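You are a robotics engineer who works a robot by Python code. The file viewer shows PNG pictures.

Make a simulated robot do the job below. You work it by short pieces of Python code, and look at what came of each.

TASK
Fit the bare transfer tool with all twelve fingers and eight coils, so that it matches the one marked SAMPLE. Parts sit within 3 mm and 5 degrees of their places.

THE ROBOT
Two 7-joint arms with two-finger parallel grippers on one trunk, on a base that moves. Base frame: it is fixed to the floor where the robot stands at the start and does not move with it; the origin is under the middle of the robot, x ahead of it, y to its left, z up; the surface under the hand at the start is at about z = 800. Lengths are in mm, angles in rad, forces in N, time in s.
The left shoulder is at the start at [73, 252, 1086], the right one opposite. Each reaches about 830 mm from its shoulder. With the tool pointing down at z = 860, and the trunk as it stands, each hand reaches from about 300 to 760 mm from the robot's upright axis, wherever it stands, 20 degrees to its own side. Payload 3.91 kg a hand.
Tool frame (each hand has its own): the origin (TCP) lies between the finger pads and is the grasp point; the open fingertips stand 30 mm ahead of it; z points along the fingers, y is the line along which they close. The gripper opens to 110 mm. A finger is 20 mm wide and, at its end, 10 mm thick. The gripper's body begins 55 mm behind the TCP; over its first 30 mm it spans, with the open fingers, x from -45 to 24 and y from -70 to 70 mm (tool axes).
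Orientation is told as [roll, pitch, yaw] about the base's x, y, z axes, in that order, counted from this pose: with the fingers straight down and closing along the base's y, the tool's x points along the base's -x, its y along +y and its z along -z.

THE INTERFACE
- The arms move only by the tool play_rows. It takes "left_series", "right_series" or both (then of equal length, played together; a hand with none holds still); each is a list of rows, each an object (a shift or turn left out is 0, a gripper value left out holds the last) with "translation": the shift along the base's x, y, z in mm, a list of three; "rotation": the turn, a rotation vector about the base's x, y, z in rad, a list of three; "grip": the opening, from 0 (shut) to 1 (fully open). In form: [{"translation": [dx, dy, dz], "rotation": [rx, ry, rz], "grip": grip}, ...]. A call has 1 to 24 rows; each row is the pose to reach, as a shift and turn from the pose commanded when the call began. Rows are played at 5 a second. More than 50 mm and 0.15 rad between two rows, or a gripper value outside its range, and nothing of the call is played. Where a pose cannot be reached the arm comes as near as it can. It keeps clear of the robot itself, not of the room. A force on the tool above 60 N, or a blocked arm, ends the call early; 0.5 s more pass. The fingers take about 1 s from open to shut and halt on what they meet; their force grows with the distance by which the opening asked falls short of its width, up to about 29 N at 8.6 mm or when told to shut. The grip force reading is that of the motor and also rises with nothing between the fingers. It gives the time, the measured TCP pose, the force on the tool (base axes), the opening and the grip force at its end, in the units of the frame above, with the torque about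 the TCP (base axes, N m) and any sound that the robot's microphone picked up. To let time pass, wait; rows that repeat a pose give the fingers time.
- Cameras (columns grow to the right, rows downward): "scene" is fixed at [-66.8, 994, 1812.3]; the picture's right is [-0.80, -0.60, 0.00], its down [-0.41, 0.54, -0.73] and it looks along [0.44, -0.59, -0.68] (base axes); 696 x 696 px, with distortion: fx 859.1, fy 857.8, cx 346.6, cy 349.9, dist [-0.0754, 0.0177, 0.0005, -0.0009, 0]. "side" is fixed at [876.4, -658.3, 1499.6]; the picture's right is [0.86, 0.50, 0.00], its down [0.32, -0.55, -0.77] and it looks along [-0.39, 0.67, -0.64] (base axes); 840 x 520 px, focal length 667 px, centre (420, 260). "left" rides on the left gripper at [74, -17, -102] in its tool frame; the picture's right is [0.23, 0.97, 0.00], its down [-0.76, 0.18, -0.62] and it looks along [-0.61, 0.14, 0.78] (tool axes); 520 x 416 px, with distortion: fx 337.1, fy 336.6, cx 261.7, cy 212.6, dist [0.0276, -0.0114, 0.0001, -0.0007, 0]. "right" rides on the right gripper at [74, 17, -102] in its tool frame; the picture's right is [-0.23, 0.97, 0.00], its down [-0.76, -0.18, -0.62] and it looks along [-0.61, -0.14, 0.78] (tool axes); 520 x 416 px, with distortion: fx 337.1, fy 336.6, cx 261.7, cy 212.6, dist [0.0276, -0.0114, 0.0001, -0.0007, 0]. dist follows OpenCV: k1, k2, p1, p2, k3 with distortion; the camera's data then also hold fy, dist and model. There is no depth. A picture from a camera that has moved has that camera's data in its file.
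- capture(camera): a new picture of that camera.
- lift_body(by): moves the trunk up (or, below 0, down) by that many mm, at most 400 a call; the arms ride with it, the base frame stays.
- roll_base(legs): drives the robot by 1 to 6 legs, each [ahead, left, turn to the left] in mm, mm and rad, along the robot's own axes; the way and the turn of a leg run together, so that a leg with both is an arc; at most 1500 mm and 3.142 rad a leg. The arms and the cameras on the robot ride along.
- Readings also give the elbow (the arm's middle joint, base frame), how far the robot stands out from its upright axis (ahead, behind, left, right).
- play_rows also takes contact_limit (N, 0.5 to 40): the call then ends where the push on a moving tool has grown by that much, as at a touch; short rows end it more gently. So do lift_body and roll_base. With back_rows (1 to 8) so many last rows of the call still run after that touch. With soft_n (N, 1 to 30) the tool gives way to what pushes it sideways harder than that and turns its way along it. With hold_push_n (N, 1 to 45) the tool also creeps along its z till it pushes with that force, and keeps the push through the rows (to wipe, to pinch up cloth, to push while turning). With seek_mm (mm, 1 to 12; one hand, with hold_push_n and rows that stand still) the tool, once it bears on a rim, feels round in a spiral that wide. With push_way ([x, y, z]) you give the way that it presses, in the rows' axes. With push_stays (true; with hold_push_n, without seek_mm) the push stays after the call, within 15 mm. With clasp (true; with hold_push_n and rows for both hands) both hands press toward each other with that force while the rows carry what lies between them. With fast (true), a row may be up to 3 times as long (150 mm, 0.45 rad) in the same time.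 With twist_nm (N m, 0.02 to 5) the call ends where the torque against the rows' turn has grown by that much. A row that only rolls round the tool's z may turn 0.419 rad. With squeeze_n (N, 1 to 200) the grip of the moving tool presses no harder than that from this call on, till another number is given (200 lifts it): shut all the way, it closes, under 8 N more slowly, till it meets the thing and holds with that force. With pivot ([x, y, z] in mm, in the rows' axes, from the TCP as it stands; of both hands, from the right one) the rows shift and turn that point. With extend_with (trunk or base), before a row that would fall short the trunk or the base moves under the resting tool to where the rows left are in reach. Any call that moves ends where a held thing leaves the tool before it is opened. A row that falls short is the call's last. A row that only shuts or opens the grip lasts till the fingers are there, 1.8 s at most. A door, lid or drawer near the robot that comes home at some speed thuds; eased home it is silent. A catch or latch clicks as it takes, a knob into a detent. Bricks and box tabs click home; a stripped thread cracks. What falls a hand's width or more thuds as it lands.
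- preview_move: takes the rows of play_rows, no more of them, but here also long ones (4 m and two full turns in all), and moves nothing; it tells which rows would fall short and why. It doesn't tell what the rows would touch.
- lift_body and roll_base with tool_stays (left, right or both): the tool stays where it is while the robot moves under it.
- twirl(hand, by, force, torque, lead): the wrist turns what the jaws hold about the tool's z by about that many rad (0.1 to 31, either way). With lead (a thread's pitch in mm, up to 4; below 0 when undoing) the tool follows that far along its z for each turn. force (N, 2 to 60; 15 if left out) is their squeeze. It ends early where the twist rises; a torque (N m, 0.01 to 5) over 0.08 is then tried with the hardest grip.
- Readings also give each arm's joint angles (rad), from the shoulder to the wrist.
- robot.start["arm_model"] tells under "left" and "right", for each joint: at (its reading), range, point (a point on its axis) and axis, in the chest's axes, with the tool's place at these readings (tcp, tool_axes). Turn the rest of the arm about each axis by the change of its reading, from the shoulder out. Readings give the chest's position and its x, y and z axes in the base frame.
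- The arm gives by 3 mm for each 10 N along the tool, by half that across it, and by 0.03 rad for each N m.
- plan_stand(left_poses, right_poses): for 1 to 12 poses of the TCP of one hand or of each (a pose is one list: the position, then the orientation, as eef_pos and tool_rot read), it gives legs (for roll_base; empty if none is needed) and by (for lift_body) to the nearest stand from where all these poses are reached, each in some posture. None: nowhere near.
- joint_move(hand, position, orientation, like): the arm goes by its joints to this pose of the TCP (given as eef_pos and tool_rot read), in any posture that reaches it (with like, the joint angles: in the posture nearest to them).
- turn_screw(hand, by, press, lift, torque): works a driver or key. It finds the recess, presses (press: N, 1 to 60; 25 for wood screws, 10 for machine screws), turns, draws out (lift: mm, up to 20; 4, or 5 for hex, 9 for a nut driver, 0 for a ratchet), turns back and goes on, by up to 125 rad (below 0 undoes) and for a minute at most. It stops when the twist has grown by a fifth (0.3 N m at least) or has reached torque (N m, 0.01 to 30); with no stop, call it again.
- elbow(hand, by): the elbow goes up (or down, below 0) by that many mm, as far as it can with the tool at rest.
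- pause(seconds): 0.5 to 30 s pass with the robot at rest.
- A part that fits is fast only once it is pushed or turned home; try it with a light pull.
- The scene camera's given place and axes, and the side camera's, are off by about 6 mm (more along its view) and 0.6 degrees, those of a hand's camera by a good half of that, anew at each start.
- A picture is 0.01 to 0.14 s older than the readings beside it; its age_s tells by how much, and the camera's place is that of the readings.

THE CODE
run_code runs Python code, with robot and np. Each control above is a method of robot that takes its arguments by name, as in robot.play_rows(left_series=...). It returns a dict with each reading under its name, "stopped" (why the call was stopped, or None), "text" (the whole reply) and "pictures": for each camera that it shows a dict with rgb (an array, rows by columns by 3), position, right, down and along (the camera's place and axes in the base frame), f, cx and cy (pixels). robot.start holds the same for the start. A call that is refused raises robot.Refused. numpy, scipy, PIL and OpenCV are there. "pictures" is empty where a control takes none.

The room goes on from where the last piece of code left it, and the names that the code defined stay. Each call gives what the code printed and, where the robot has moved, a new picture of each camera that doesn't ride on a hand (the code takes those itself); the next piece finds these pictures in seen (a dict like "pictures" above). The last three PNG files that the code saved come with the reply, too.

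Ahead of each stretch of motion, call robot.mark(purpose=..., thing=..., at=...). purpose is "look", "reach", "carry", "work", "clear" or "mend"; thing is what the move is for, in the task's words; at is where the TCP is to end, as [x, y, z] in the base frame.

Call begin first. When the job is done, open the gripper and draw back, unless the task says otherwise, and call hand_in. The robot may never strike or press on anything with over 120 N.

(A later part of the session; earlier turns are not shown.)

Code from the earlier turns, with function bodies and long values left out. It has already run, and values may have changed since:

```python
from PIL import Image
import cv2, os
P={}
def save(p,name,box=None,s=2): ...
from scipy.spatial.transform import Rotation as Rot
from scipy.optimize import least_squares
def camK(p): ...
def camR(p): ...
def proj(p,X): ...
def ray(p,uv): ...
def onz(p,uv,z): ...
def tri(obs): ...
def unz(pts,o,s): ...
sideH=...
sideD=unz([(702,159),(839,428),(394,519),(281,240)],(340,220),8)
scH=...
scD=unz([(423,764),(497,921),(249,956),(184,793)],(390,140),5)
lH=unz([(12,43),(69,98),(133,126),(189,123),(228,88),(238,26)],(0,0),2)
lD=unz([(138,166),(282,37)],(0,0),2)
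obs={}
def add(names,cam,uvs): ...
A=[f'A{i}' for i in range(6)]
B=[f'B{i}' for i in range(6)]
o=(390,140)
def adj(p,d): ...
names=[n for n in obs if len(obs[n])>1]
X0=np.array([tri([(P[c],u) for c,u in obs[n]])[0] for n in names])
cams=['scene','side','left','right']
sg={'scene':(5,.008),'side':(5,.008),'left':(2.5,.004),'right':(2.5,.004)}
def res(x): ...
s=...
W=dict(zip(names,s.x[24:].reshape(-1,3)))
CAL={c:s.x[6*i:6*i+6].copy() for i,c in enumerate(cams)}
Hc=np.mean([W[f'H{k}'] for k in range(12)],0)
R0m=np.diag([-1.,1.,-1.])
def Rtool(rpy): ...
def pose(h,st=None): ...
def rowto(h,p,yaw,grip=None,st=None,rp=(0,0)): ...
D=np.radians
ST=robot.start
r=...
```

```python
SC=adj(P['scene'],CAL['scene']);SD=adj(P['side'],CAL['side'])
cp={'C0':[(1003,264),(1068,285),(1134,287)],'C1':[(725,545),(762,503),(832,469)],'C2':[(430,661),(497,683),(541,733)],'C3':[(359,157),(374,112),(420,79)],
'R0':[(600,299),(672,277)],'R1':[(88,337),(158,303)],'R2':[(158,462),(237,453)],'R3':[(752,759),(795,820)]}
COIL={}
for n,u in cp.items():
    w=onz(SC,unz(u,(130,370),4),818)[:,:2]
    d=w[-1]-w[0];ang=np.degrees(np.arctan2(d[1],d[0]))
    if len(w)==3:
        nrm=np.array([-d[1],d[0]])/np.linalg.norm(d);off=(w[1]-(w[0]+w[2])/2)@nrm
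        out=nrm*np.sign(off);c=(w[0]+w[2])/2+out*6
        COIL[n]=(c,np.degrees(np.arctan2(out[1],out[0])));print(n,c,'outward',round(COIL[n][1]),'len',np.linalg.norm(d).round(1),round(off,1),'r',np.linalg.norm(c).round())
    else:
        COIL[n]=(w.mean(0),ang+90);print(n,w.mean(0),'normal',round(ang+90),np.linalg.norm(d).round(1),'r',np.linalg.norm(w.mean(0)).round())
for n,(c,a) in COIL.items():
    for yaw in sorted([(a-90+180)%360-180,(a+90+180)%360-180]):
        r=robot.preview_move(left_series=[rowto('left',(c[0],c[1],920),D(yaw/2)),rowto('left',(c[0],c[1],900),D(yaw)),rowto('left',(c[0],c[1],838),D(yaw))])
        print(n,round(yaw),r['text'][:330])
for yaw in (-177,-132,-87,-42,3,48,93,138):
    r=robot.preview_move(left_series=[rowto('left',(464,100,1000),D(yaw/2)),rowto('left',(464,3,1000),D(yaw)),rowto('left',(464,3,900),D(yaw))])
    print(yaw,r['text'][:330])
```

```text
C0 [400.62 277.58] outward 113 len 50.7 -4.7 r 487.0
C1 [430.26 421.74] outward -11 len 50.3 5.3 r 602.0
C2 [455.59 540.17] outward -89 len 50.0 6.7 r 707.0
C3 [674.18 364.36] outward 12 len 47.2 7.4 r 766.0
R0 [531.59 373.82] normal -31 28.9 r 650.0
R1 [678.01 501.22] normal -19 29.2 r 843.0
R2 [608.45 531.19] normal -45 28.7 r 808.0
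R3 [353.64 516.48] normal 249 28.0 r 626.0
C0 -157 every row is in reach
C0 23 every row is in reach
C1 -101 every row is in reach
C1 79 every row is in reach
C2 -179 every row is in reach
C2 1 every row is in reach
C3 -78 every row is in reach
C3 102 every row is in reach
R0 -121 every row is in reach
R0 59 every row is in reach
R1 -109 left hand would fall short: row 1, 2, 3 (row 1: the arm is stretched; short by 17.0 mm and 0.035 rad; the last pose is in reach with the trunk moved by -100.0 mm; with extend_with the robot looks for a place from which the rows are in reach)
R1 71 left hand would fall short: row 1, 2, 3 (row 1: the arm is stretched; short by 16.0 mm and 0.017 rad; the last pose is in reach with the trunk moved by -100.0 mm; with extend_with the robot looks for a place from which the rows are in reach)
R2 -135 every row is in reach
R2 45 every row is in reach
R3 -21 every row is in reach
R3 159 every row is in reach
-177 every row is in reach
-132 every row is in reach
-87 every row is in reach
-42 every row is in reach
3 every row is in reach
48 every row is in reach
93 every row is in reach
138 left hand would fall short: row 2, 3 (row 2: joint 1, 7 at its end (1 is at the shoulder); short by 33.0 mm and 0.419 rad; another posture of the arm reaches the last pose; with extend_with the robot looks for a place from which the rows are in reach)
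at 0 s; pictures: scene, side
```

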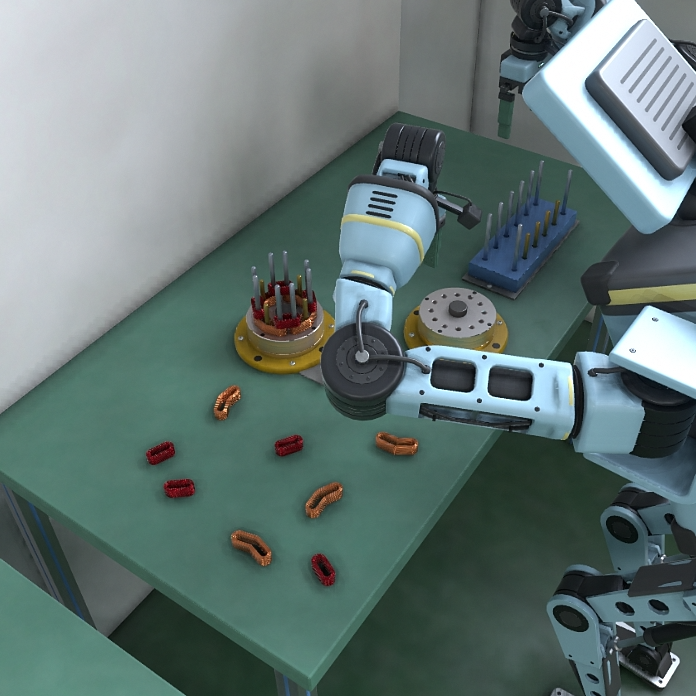

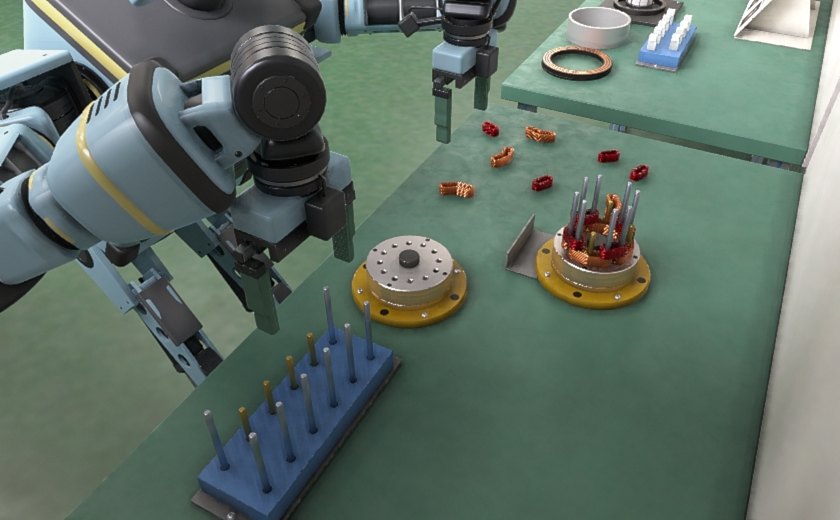

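```python
LOG=[]
def smooth(t): t=np.clip(t,0,1); return t*t*(3-2*t)
def dense(pts,blend):
    pts=[np.array(p,float) for p in pts]; out=[pts[0]]
    bl=blend if isinstance(blend,(list,tuple)) else [blend]*(len(pts)-2)
    used=0
    for i in range(1,len(pts)-1):
        a,b,c=pts[i-1],pts[i],pts[i+1];la=np.linalg.norm(b-a);lc=np.linalg.norm(c-b)
        bi=bl[i-1]; b1,b2=(bi if isinstance(bi,tuple) else (bi,bi))
        r1=min(b1,la-used);r2=min(b2,lc if i==len(pts)-2 else lc*0.5);used=r2
        s=b+(a-b)/max(la,1e-9)*r1;e=b+(c-b)/max(lc,1e-9)*r2
        for t in np.linspace(0,1,30): out.append((1-t)**2*s+2*t*(1-t)*b+t*t*e)
    out.append(pts[-1]);out=np.array(out)
    d=np.r_[0,np.cumsum(np.linalg.norm(np.diff(out,axis=0),axis=1))]
    n=max(int(d[-1]),8);s=np.linspace(0,d[-1],n+1)
    return np.stack([np.interp(s,d,out[:,k]) for k in range(3)],1),s
GR={'left':1.0,'right':1.0}
def plan(h,wps,yaw,grip=None,blend=40,vmax=44,acc=14,ys=(0,1),gs=(0,1),n=None,rp=(0,0),hold=0):
    p0,R0=pose(h);Q,s=dense([p0]+list(wps),blend);L=s[-1];ds=max(L/(len(s)-1),1e-6)
    k=np.linalg.norm(np.gradient(np.gradient(Q,ds,axis=0),ds,axis=0),axis=1)
    v=np.minimum(vmax,np.sqrt(1.5*acc/np.maximum(k,1e-6)));v=np.maximum(v,6);v[0]=v[-1]=1.5
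    for i in range(1,len(v)): v[i]=min(v[i],np.sqrt(v[i-1]**2+2*acc*ds))
    for i in range(len(v)-2,-1,-1): v[i]=min(v[i],np.sqrt(v[i+1]**2+2*acc*ds))
    t=np.r_[0,np.cumsum(ds/((v[1:]+v[:-1])/2))]
    y0=np.arctan2(-R0[1,0],-R0[0,0]); y0=yaw+((y0-yaw+np.pi)%(2*np.pi)-np.pi) if abs(y0-yaw)<np.pi else y0
    Rt=Rtool([rp[0],rp[1],yaw]);rv=Rot.from_matrix(Rt@R0.T).as_rotvec();ang=np.linalg.norm(rv)
    ta,tb=[np.interp(f*L,s,t)/t[-1] for f in ys]
    N=n or int(np.ceil(max(t[-1],ang*1.25/0.14/(tb-ta),1)))
    def trap(u,e=0.2):
        u=float(np.clip(u,0,1));m=1/(1-e)
        return m*u*u/(2*e) if u<e else (1-m*(1-u)**2/(2*e) if u>1-e else m*(u-e/2))
    rows=[]
    for i in range(1,N+1):
        si=np.interp(t[-1]*i/N,t,s);p=np.array([np.interp(si,s,Q[:,k]) for k in range(3)])
        r={'translation':[float(x) for x in p-p0],'rotation':[float(x) for x in rv*trap((i/N-ta)/(tb-ta))]}
        if grip is not None:
            f=si/max(L,1e-6)
            if f>=gs[0]: r['grip']=float(grip)
        rows.append(r)
    return rows+[rows[-1]]*hold
def show(r,h):
    print('t',r['time_s'],'stop',r['stopped'],h,np.array(r[h+'_eef_pos']),np.array(r[h+'_tool_rot']).round(3).tolist(),'F',r[h+'_ft_force'],'T',r[h+'_wrist_torque'],'gap',r[h+'_finger_gap'],'gf',r[h+'_gripper_force'],[ (k,r[k]) for k in r if 'sound' in k or 'short' in k])
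def play(**kw):
    global ST
    r=robot.play_rows(**kw);ST=r
    for h in ('left','right'):
        if h+'_series' in kw: show(r,h)
    return r
def cap(h,tag=''):
    p=robot.capture(camera=h)['pictures'][h];p['tcp'],p['R']=pose(h);p['tag']=tag;p['hand']=h;p['gap']=ST[h+'_finger_gap'];LOG.append(p);return p
rr=plan('right',[(452.4,-178.5,1030),(452.4,-178.5,990)],0,grip=0.25,blend=[(70,38)])
ll=plan('left',[(400.6,277.6,990),(400.6,277.6,930)],D(23),grip=0.42,blend=[(70,55)])
n=max(len(rr),len(ll));print(len(rr),len(ll))
rr=plan('right',[(452.4,-178.5,1030),(452.4,-178.5,990)],0,grip=0.25,blend=[(70,38)],n=n)
ll=plan('left',[(400.6,277.6,990),(400.6,277.6,930)],D(23),grip=0.42,blend=[(70,55)],n=n)
print(np.array([r['translation'] for r in rr]))
print(robot.preview_move(left_series=ll,right_series=rr)['text'])
robot.mark(purpose='reach',thing='steel finger (left hand: copper coil)',at=[452.4,-178.5,931])
r=play(left_series=ll,right_series=rr);print(r['text'])
pr=cap('right','B0 above');pl=cap('left','C0 above')
save(pr,'r.png');save(pl,'l.png')
```

```text
8 8
[[ -3.75   5.26  -2.57]
 [-13.54  19.02  -9.29]
 [-29.38  41.27 -20.16]
 [-50.11  70.39 -34.53]
 [-68.77  96.61 -52.55]
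 [-79.99 112.37 -73.26]
 [-83.33 117.07 -90.36]
 [-83.5  117.3  -97.3 ]]
every row is in reach
t 2.1 stop None left [401.2 278.3 930.1] [0.002, -0.006, 0.403] F [-0.2, -0.1, 0.6] T [0.01, 0.03, 0.02] gap 45.7 gf 0.0 []
t 2.1 stop None right [ 450.9 -178.5  989. ] [-0.003, -0.001, 0.0] F [0.2, 0.3, -0.8] T [0.02, -0.04, 0.03] gap 27.1 gf 0.0 []
time_s: 2.1
left_eef_pos: [401.2, 278.3, 930.1]
left_tool_rot: [0.002, -0.006, 0.403]
left_ft_force: [-0.2, -0.1, 0.6]
left_wrist_torque: [0.01, 0.03, 0.02]
left_finger_gap: 45.7
left_gripper_force: 0.0
left_joint angles: [2.077, 1.131, -1.424, 2.255, 1.634, -1.676, 1.529]
left_elbow: [243.0, 538.2, 1089.1]
right_eef_pos: [450.9, -178.5, 989.0]
right_tool_rot: [-0.003, -0.001, 0.0]
right_ft_force: [0.2, 0.3, -0.8]
right_wrist_torque: [0.02, -0.04, 0.03]
right_finger_gap: 27.1
right_gripper_force: 0.0
right_joint angles: [2.3, 0.759, -1.517, 2.004, -1.365, 1.682, -1.88]
right_elbow: [331.6, -460.9, 1136.3]
left joints allow a turn about the tool's z of: [4.538, -1.396]
right joints allow a turn about the tool's z of: [5.061, -1.047]
trunk travel left (down, up): [-350.0, 164.0]
robot x, y, heading: [0.1, -0.9, -0.002]
stands out: [497.0, 306.0, 607.0, 524.0]
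chest position: [56.5, 0.7, 1098.1]
chest axes: [[0.8602, 0.0, -0.51], [0.0, 1.0, 0.0], [0.51, 0.0, 0.8602]]
at 2 s; pictures: scene, side, r.png, l.png
```

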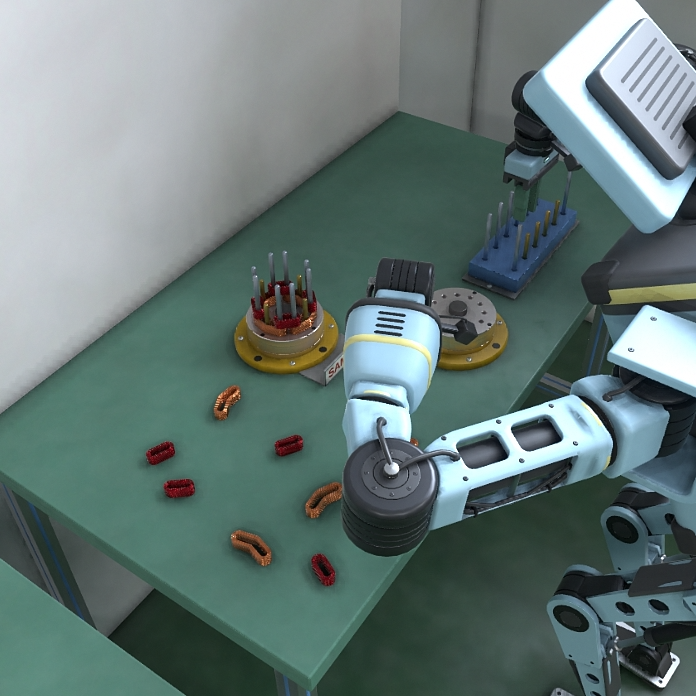

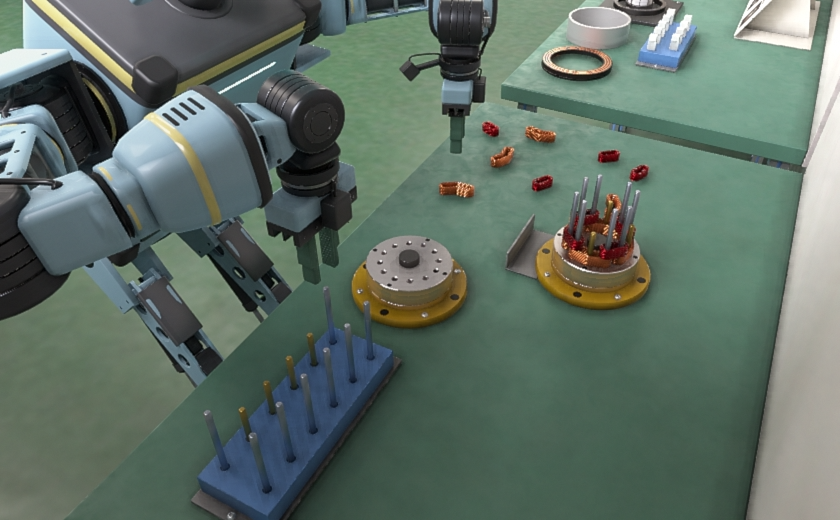

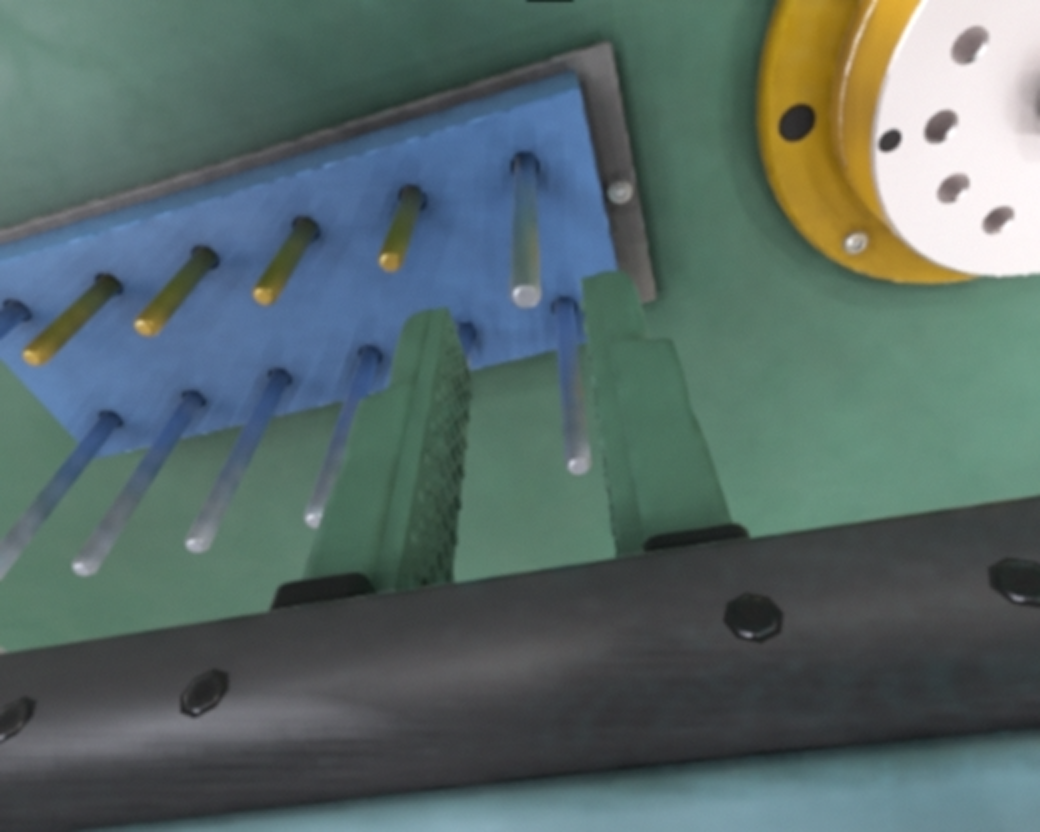

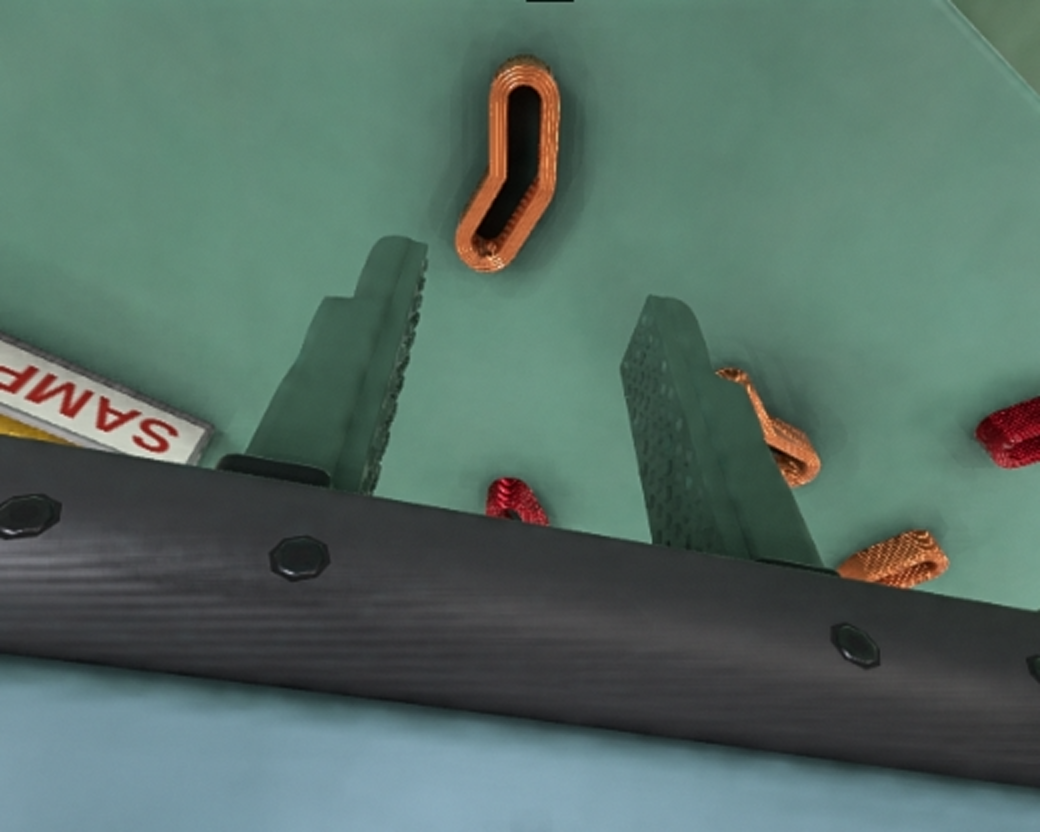

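```python
for c,st in (('left',robot.start),('right',robot.start)):
    P[c]['tcp'],P[c]['R']=pose(c,st);P[c]['hand']=c;P[c]['gap']=110.1
P['scene']['hand']='scene';P['side']['hand']='side'
def adjc(p,d):  # correction in the camera's own frame
    q=dict(p);R=camR(p);q['position']=p['position']+R.T@d[:3];R=Rot.from_rotvec(d[3:]).as_matrix()@R
    q['right'],q['down'],q['along']=R;return q
P['r1']=pr;P['l1']=pl
add(['B0b','B1b','B2b','B3b','B4b','B5b','B0t','B1t','B2t','B3t','B4t','A0b','A2b','A3b','A4b','A5b','A0t','A2t','A3t','A4t','H8','H9','H10','H11','D9'],'r1',
 unz([(525,164),(412,197),(305,230),(204,259),(108,286),(15,312),(526,295),(389,262),(264,295),(146,326),(34,357),(565,307),(369,356),(279,379),(192,401),(109,421),(578,465),(313,520),(197,545),(84,567),(970,45),(941,126),(953,188),(998,220),(890,140)],(0,0),2))
def toolW(p,X): return p['tcp']+np.atleast_2d(X)@p['R'].T
def overlay(p,q,lines=(),pts=(),box=None,s=4,name='o.png'):
    box=box or (0,0,p['rgb'].shape[1],p['rgb'].shape[0])
    box=(max(0,int(box[0])),max(0,int(box[1])),min(p['rgb'].shape[1],int(box[2])),min(p['rgb'].shape[0],int(box[3])))
    a=cv2.resize(np.ascontiguousarray(p['rgb'][box[1]:box[3],box[0]:box[2]]),None,fx=s,fy=s,interpolation=cv2.INTER_CUBIC)
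    f=lambda X:np.round(((proj(q,X)-box[:2]+0.5)*s-0.5)*16).astype(np.int32)
    for L in lines:
        col=(255,255,0)
        if isinstance(L,tuple): L,col=L
        cv2.polylines(a,[f(L)],False,col,1,cv2.LINE_AA,4)
    for X in pts:
        for u in f(X): cv2.circle(a,tuple(int(v) for v in u),24,(255,0,255),-1,cv2.LINE_AA,4)
    if name: Image.fromarray(a).save(name)
    return a
def fingers(p):
    g=p['gap']/2;L=[]
    for sgn in (-1,1):
        L.append(toolW(p,[(10,sgn*g,-30),(10,sgn*g,30),(-10,sgn*g,30),(-10,sgn*g,-30)]))
        L.append(toolW(p,[(10,sgn*g,30),(10,sgn*(g+10),30),(10,sgn*(g+10),10)]))
    return L
overlay(pr,pr,fingers(pr),box=(140,110,390,310),s=4,name='a.png')
overlay(pl,pl,fingers(pl),box=(130,90,400,300),s=4,name='b.png')
overlay(P['right'],P['right'],fingers(P['right']),box=(0,90,520,320),s=2.5,name='c.png')
```

```text
at 2 s; pictures: a.png, b.png, c.png
```

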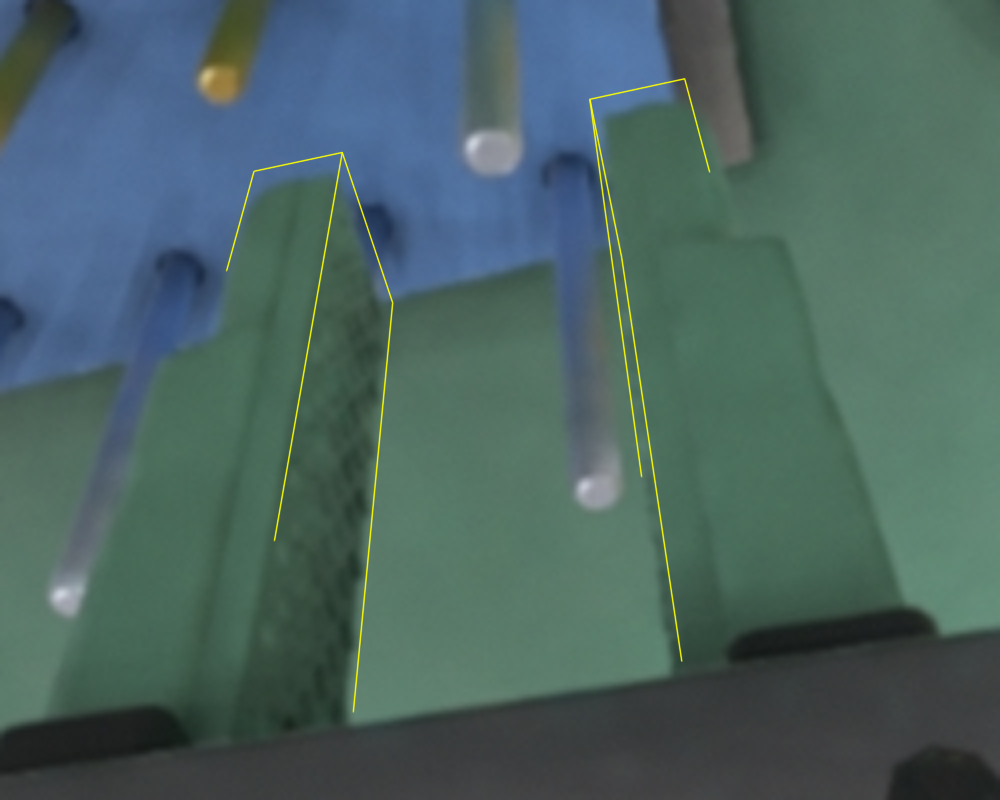

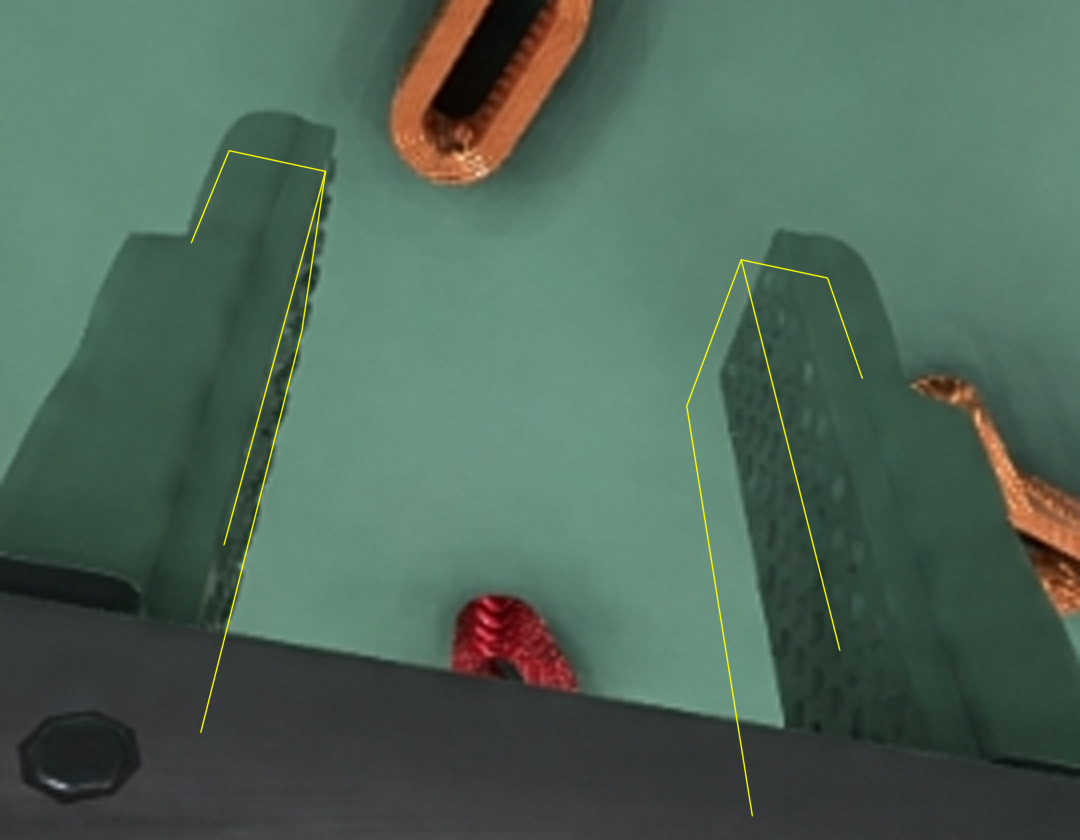

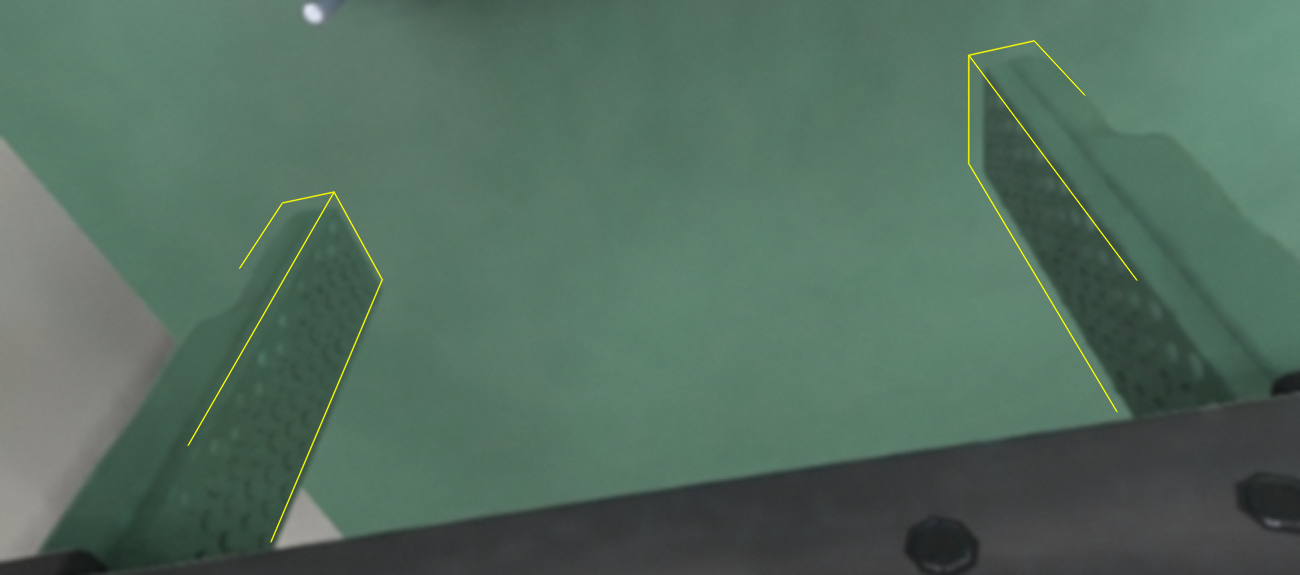

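```python
FO=[]  # (picture key, side sign, front(+1)/back(-1), uv)
for key,o,s_,L in [('r1',(140,110),4,[(-1,1,(335,177)),(-1,-1,(381,308)),(1,1,(607,118))]),
  ('right',(0,90),2.5,[(-1,1,(334,205)),(-1,-1,(381,283)),(1,1,(985,68)),(1,-1,(984,170))]),
  ('l1',(130,90),4,[(-1,1,(334,128)),(1,1,(778,231)),(1,-1,(720,372))]),
  ('left',(0,0),2,[(-1,1,(265,207)),(-1,-1,(266,293)),(1,1,(785,327)),(1,-1,(750,395))])]:
    for a,b,u in L: FO.append((key,a,b,unz(u,o,s_)))
def model(m):
    M={}
    rx,ry,rz,ra,hs,hb,tx,ty,tz,ta,sx,sy,sa,ss,rd,pitch,row=m
    c,s=np.cos(ra),np.sin(ra)
    for i in range(6):
        for nm,dx in (('A',row),('B',0)):
            b=np.array([rx+c*dx+s*pitch*i,ry+s*dx-c*pitch*i,rz]);M[f'{nm}{i}b']=b
            M[f'{nm}{i}t']=b+[0,0,hb if nm=='B' and 0<i<5 else hs]
    for k in range(12):
        a=ta+k*np.pi/6;M[f'H{k}']=np.array([tx+45*np.cos(a),ty+45*np.sin(a),tz]);M[f'D{k}']=np.array([tx+rd*np.cos(a),ty+rd*np.sin(a),tz])
        a=sa+k*np.pi/6;M[f'S{k}']=np.array([sx+45*np.cos(a),sy+45*np.sin(a),tz+(ss if k%3 else ss-(hs-hb))])
    return M
m0=np.array([452,-178.5,837,D(2.6),99,54,464.3,3,856,D(2.7),696.5,182.5,D(2.6),99.5,60.7,44,60])
free=['R0','R1','R2','R3','C0','C1','C2']
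def BA(verbose=True,poseerr=(0.25,0.0012)):
    global CAL,MM,M,FP,WF,PE
    keys=sorted({c for n in obs for c,u in obs[n] if P[c]['hand'] in('left','right')})
    by={}
    for n in obs:
        for c,u in obs[n]: by.setdefault(c,[]).append((n,u))
    def unpack(x):
        cal={c:x[6*i:6*i+6] for i,c in enumerate(cams)};m=x[24:41];fp=x[41:44];wf=x[44:44+3*len(free)].reshape(-1,3);pe=dict(zip(keys,x[44+3*len(free):].reshape(-1,6)))
        return cal,m,fp,wf,pe
    def res(x,rep=False):
        cal,m,fp,wf,pe=unpack(x);M=model(m);M.update(dict(zip(free,wf)));r=[]
        for c,L in by.items():
            q=adjc(P[c],cal[P[c]['hand']]+pe.get(c,0));X=np.array([M[n] for n,u in L]);U=np.array([u for n,u in L])
            w=np.array([1/1.2 if n[0] in 'RC' else (1/0.6 if n[-1]=='t' or n[0]=='S' else 1/0.35) for n,u in L])
            e=proj(q,X)-U;r+=list((e*w[:,None]).ravel())
            if rep: print(c,len(L),'rms',np.sqrt((e**2).mean()).round(2),'max',np.abs(e).max().round(2),L[np.abs(e).max(1).argmax()][0],pe.get(c,np.zeros(6))[:3],np.degrees(pe.get(c,np.zeros(6))[3:]))
        for key,a,b,u in FO:
            p=P[key];e=proj(adjc(p,cal[p['hand']]),toolW(p,(b*fp[0],a*(p['gap']/2+fp[1]),fp[2])))[0]-u;r+=list(e/0.7)
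        r+=[(fp[0]-9.5)/1,(fp[1]-0.5)/1,(fp[2]-29.7)/0.5]
        for c in cams: r+=list(cal[c][:3]/sg[c][0])+list(cal[c][3:]/sg[c][1])
        for c in keys: r+=list(pe[c][:3]/poseerr[0])+list(pe[c][3:]/poseerr[1])
        r+=list((wf[:,2]-wf[:,2].mean())/1)
        return np.array(r)
    x0=np.r_[np.zeros(24),m0,9.5,0.5,30,np.array([W[n] for n in free]).ravel(),np.zeros(6*len(keys))]
    s=least_squares(res,x0,x_scale='jac',loss='soft_l1')
    CAL,MM,FP,WF,PE=unpack(s.x);M=model(MM)
    if verbose:
        res(s.x,True);print('cost',s.cost)
        sd=np.sqrt(np.diag(np.linalg.inv(s.jac.T@s.jac)))
        for i,c in enumerate(cams): print(c,CAL[c][:3],np.degrees(CAL[c][3:]),'+-',sd[6*i:6*i+3])
        print(MM,np.degrees(MM[[3,9,12]]));print(sd[24:41]);print(FP);print(WF)
BA()
def Q(p): return adjc(p,CAL[p['hand']])
```

```text
side 57 rms 0.23 max 0.63 C2 [0. 0. 0.] [0. 0. 0.]
scene 58 rms 0.2 max 0.64 H11 [0. 0. 0.] [0. 0. 0.]
r1 25 rms 0.43 max 1.61 A2t [0.08 0.17 0.05] [ 0.02 -0.05 -0.13]
right 10 rms 0.42 max 0.87 A2b [-0.11 -0.12 -0.02] [-0.01  0.04  0.03]
left 9 rms 0.33 max 0.74 D3 [ 0.05 -0.02 -0.04] [-0.01 -0.01  0.01]
cost 77.85195504926192
scene [0.32 5.1  6.39] [ 0.24  0.65 -0.66] +- [3.2  3.22 3.05]
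side [ 3.44  1.27 -3.94] [-0.11  0.51  0.13] +- [2.09 2.03 1.65]
left [-2.18  3.57  0.57] [-0.06  0.01  0.47] +- [0.49 0.66 1.03]
right [-0.82 -1.75 -0.59] [0.11 0.05 0.01] +- [0.38 0.46 1.  ]
[ 454.45 -179.44  837.63    0.05   98.48   53.27  466.13    1.54  855.66    0.04  697.47  181.54    0.05   99.9    60.57   44.15   60.13] [2.72 2.56 2.59]
[0.62 0.36 1.14 0.   0.32 0.34 0.67 0.45 1.11 0.   1.09 1.01 0.01 0.62 0.16 0.1  0.18]
[ 9.45  1.57 29.66]
[[533.42 372.74 810.31]
 [680.1  500.39 810.36]
 [609.11 531.49 810.23]
 [355.37 513.92 810.28]
 [402.16 274.15 810.03]
 [428.62 421.19 810.13]
 [455.62 544.04 810.06]]
at 2 s; pictures: none, as the robot has not moved
```

```python
print(onz(Q(pr),unz((526,295),(0,0),2),936))
rows=plan('right',[(454.4,-179.4,931)],0,acc=10)
rows.append(dict(rows[-1],grip=0.0))
r=play(right_series=rows)
p=cap('right','B0 gripped');save(p,'r.png')
```

```text
[[ 454.36 -179.53  936.  ]]
t 4.2 stop None right [ 456.3 -179.1  931.4] [0.005, 0.005, 0.001] F [0.0, -0.5, 0.6] T [-0.01, 0.01, 0.01] gap 7.2 gf 28.6 []
at 4 s; pictures: scene, side, r.png
```

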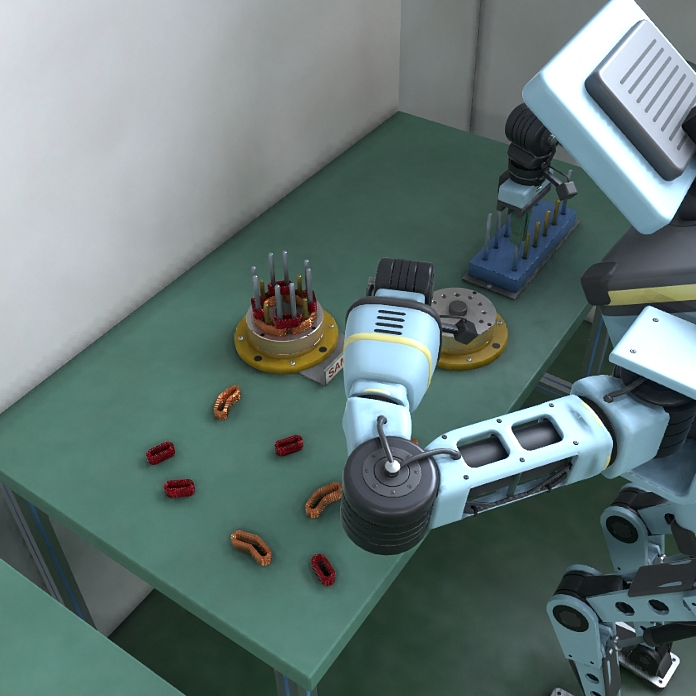

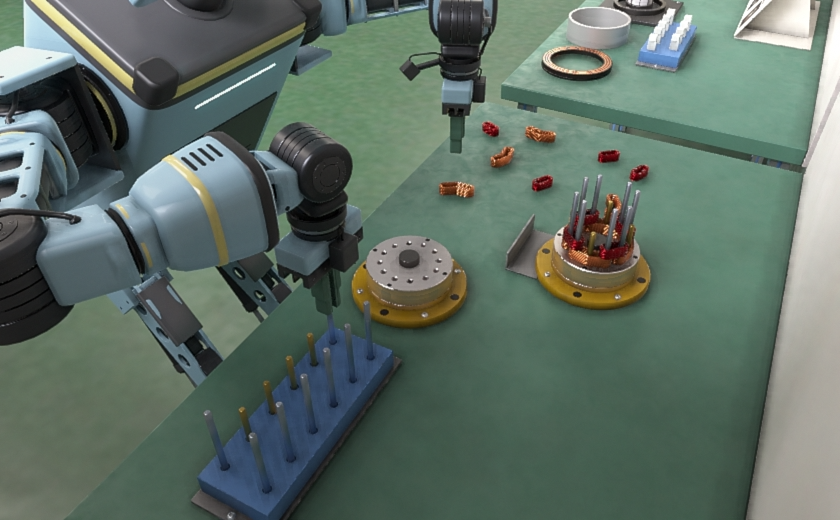

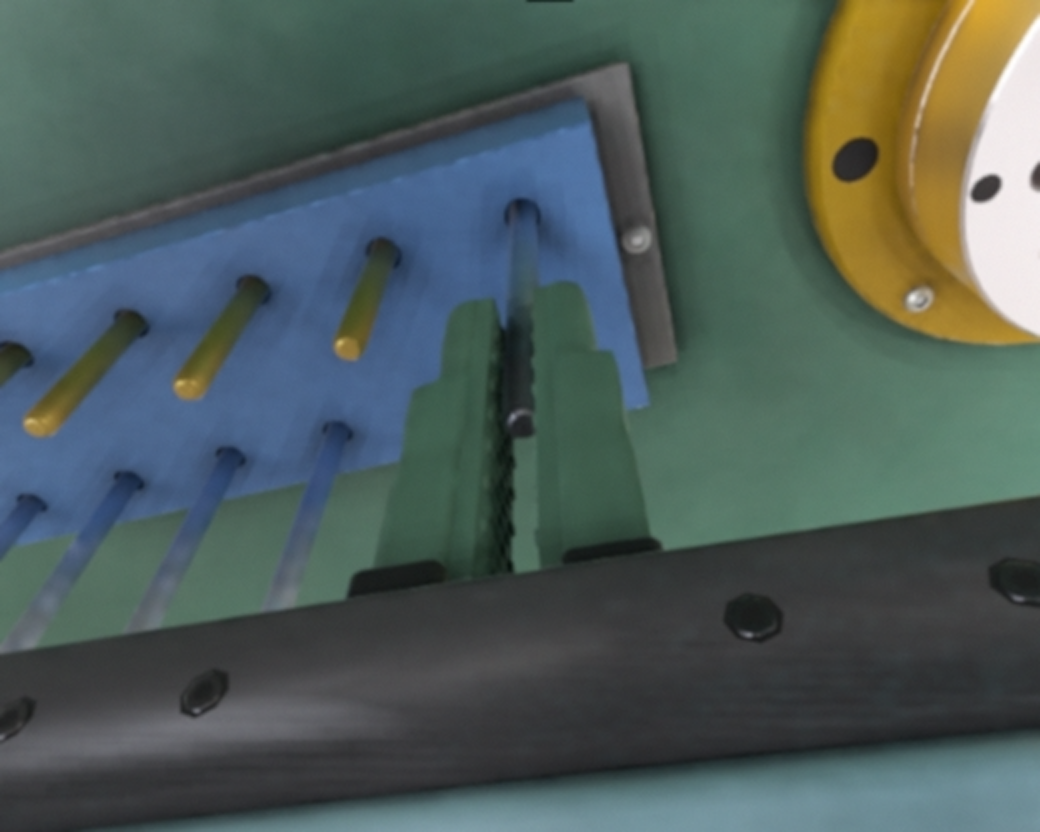

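```python
CMD={'right':(np.array([455.9,-179.4,932.0]),Rtool([0.003,0.001,0])),'left':(np.array([400.6,277.6,930.]),Rtool([0,0,D(23)]))}
def meas(h,st=None):
    st=st or ST
    return np.array(st[h+'_eef_pos'],float),Rtool(st[h+'_tool_rot'])
def pose(h,st=None): return CMD[h] if st is None else meas(h,st)
def play(quiet=False,**kw):
    global ST
    r=robot.play_rows(**kw);ST=r
    for h in ('left','right'):
        if h+'_series' in kw:
            l=kw[h+'_series'][-1];p,R=CMD[h]
            if r['stopped'] or kw.get('hold_push_n') or kw.get('soft_n'): CMD[h]=meas(h)
            else: CMD[h]=(p+np.array(l.get('translation',[0,0,0])),Rot.from_rotvec(l.get('rotation',[0,0,0])).as_matrix()@R)
            if not quiet: show(r,h)
    ex=[l for l in r['text'].split('\n') if not l.startswith(('left_','right_','time_s','left joints','right joints','trunk','robot x','stands out','chest'))]
    if ex: print('   ',ex)
    return r
def cap(h,tag=''):
    p=robot.capture(camera=h)['pictures'][h];p['hand']=h;p['tag']=tag
    if h in('left','right'): p['tcp'],p['R']=meas(h);p['gap']=ST[h+'_finger_gap']
    LOG.append(p);return p
P['r2']=p; pg=p
add(['B0b','B1b','B2b','B3b','B1t','B2t','B3t','A2b','A3b','A4b','A5b','D9'],'r2',unz([(522,214),(383,253),(253,290),(130,323),(348,348),(189,387),(39,425),(337,433),(229,458),(128,482),(30,504),(986,188)],(0,0),2))
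h4=M['H4'];x,y=h4[0]+1.7,h4[1]
c=CMD['right'][0]
rows=plan('right',[(c[0],c[1],1008),(x,y,1008),(x,y,992)],0,blend=[(36,50),(40,14)],acc=12)
print(np.array([r['translation'] for r in rows]))
robot.mark(purpose='carry',thing='steel finger',at=[x,y,950])
r=play(right_series=rows)
p=cap('right','H4 hover');save(p,'r.png');ps=cap('side');save(ps,'s.png',(340,130,480,300),6)
```

```text
[[  0.     0.     7.32]
 [  0.     0.    26.3 ]
 [ -0.11   1.89  52.61]
 [ -0.93  16.52  69.49]
 [ -2.58  45.85  75.93]
 [ -4.88  86.82  76.  ]
 [ -7.31 130.14  76.  ]
 [ -9.61 171.05  76.  ]
 [-11.29 200.98  74.46]
 [-12.2  217.29  66.97]
 [-12.29 218.86  60.  ]]
t 6.9 stop None right [441.4  39.2 991.4] [0.004, 0.001, 0.0] F [-0.2, 0.0, -1.3] T [0.03, 0.0, 0.0] gap 7.1 gf 29.1 []
at 7 s; pictures: scene, side, r.png, s.png
```

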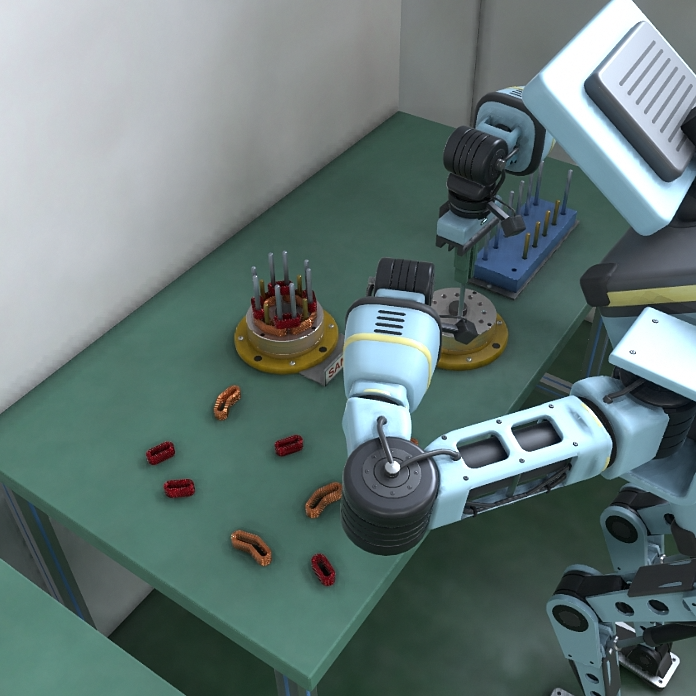

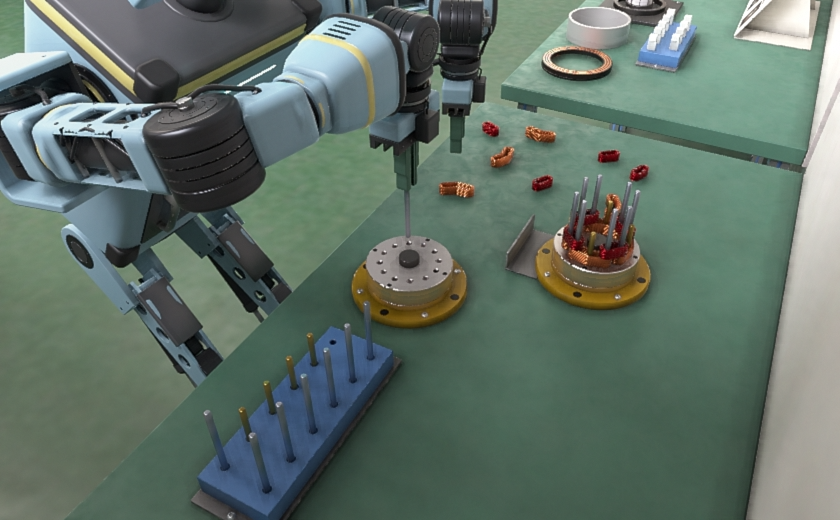

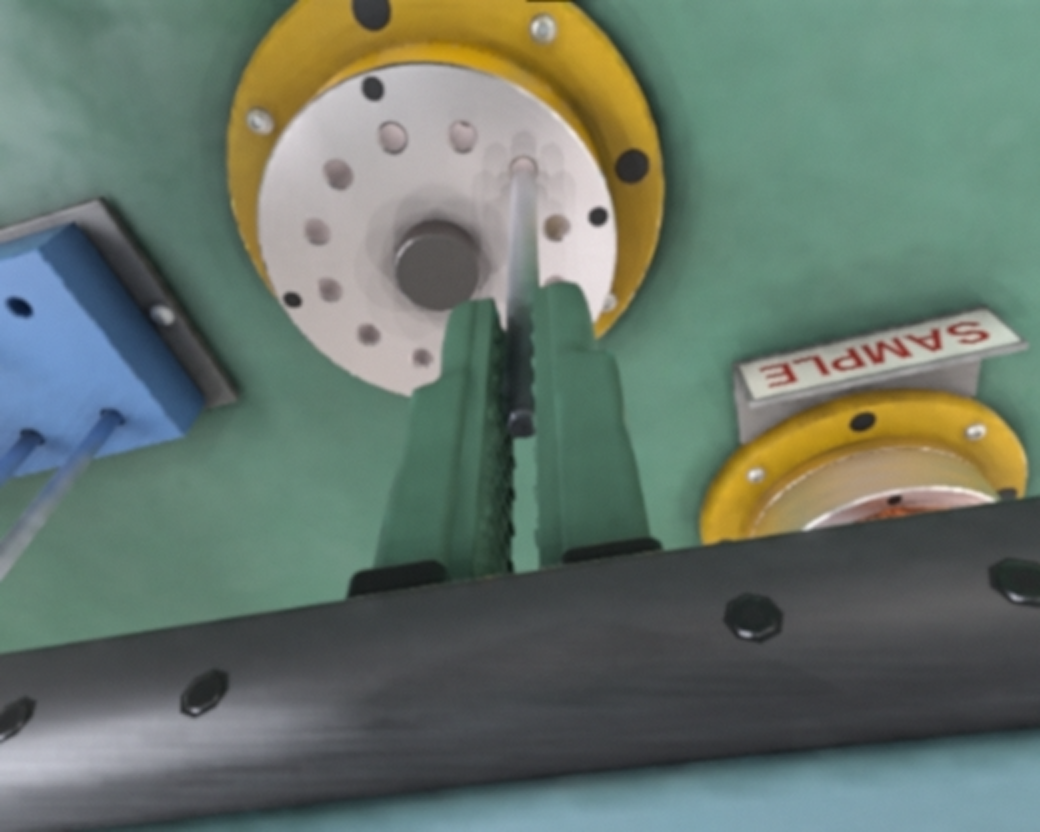

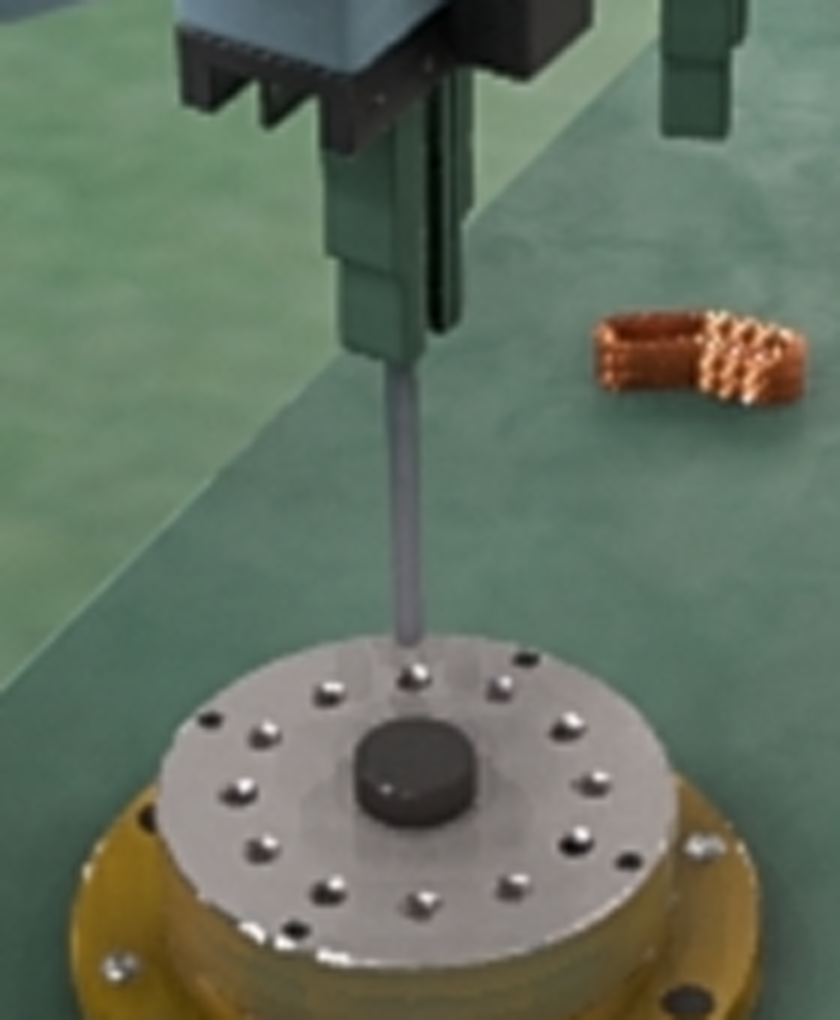

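```python
ph=p
def circ(c,r,n=32,ax=None):
    t=np.linspace(0,2*np.pi,n+1);ax=np.eye(3) if ax is None else ax
    return np.array(c)+r*(np.cos(t)[:,None]*ax[:,0]+np.sin(t)[:,None]*ax[:,1])
overlay(p,Q(p),[circ(M[f'H{k}'],4.6) for k in range(12)]+[circ(M[f'D{k}'],3.5) for k in (0,3,6,9)],box=(130,25,320,200),s=6,name='a.png')
save(p,'b.png',(130,25,320,200),6)
save(ps,'c.png',(390,215,430,255),20)
```

```text
at 7 s; pictures: a.png, b.png, c.png
```

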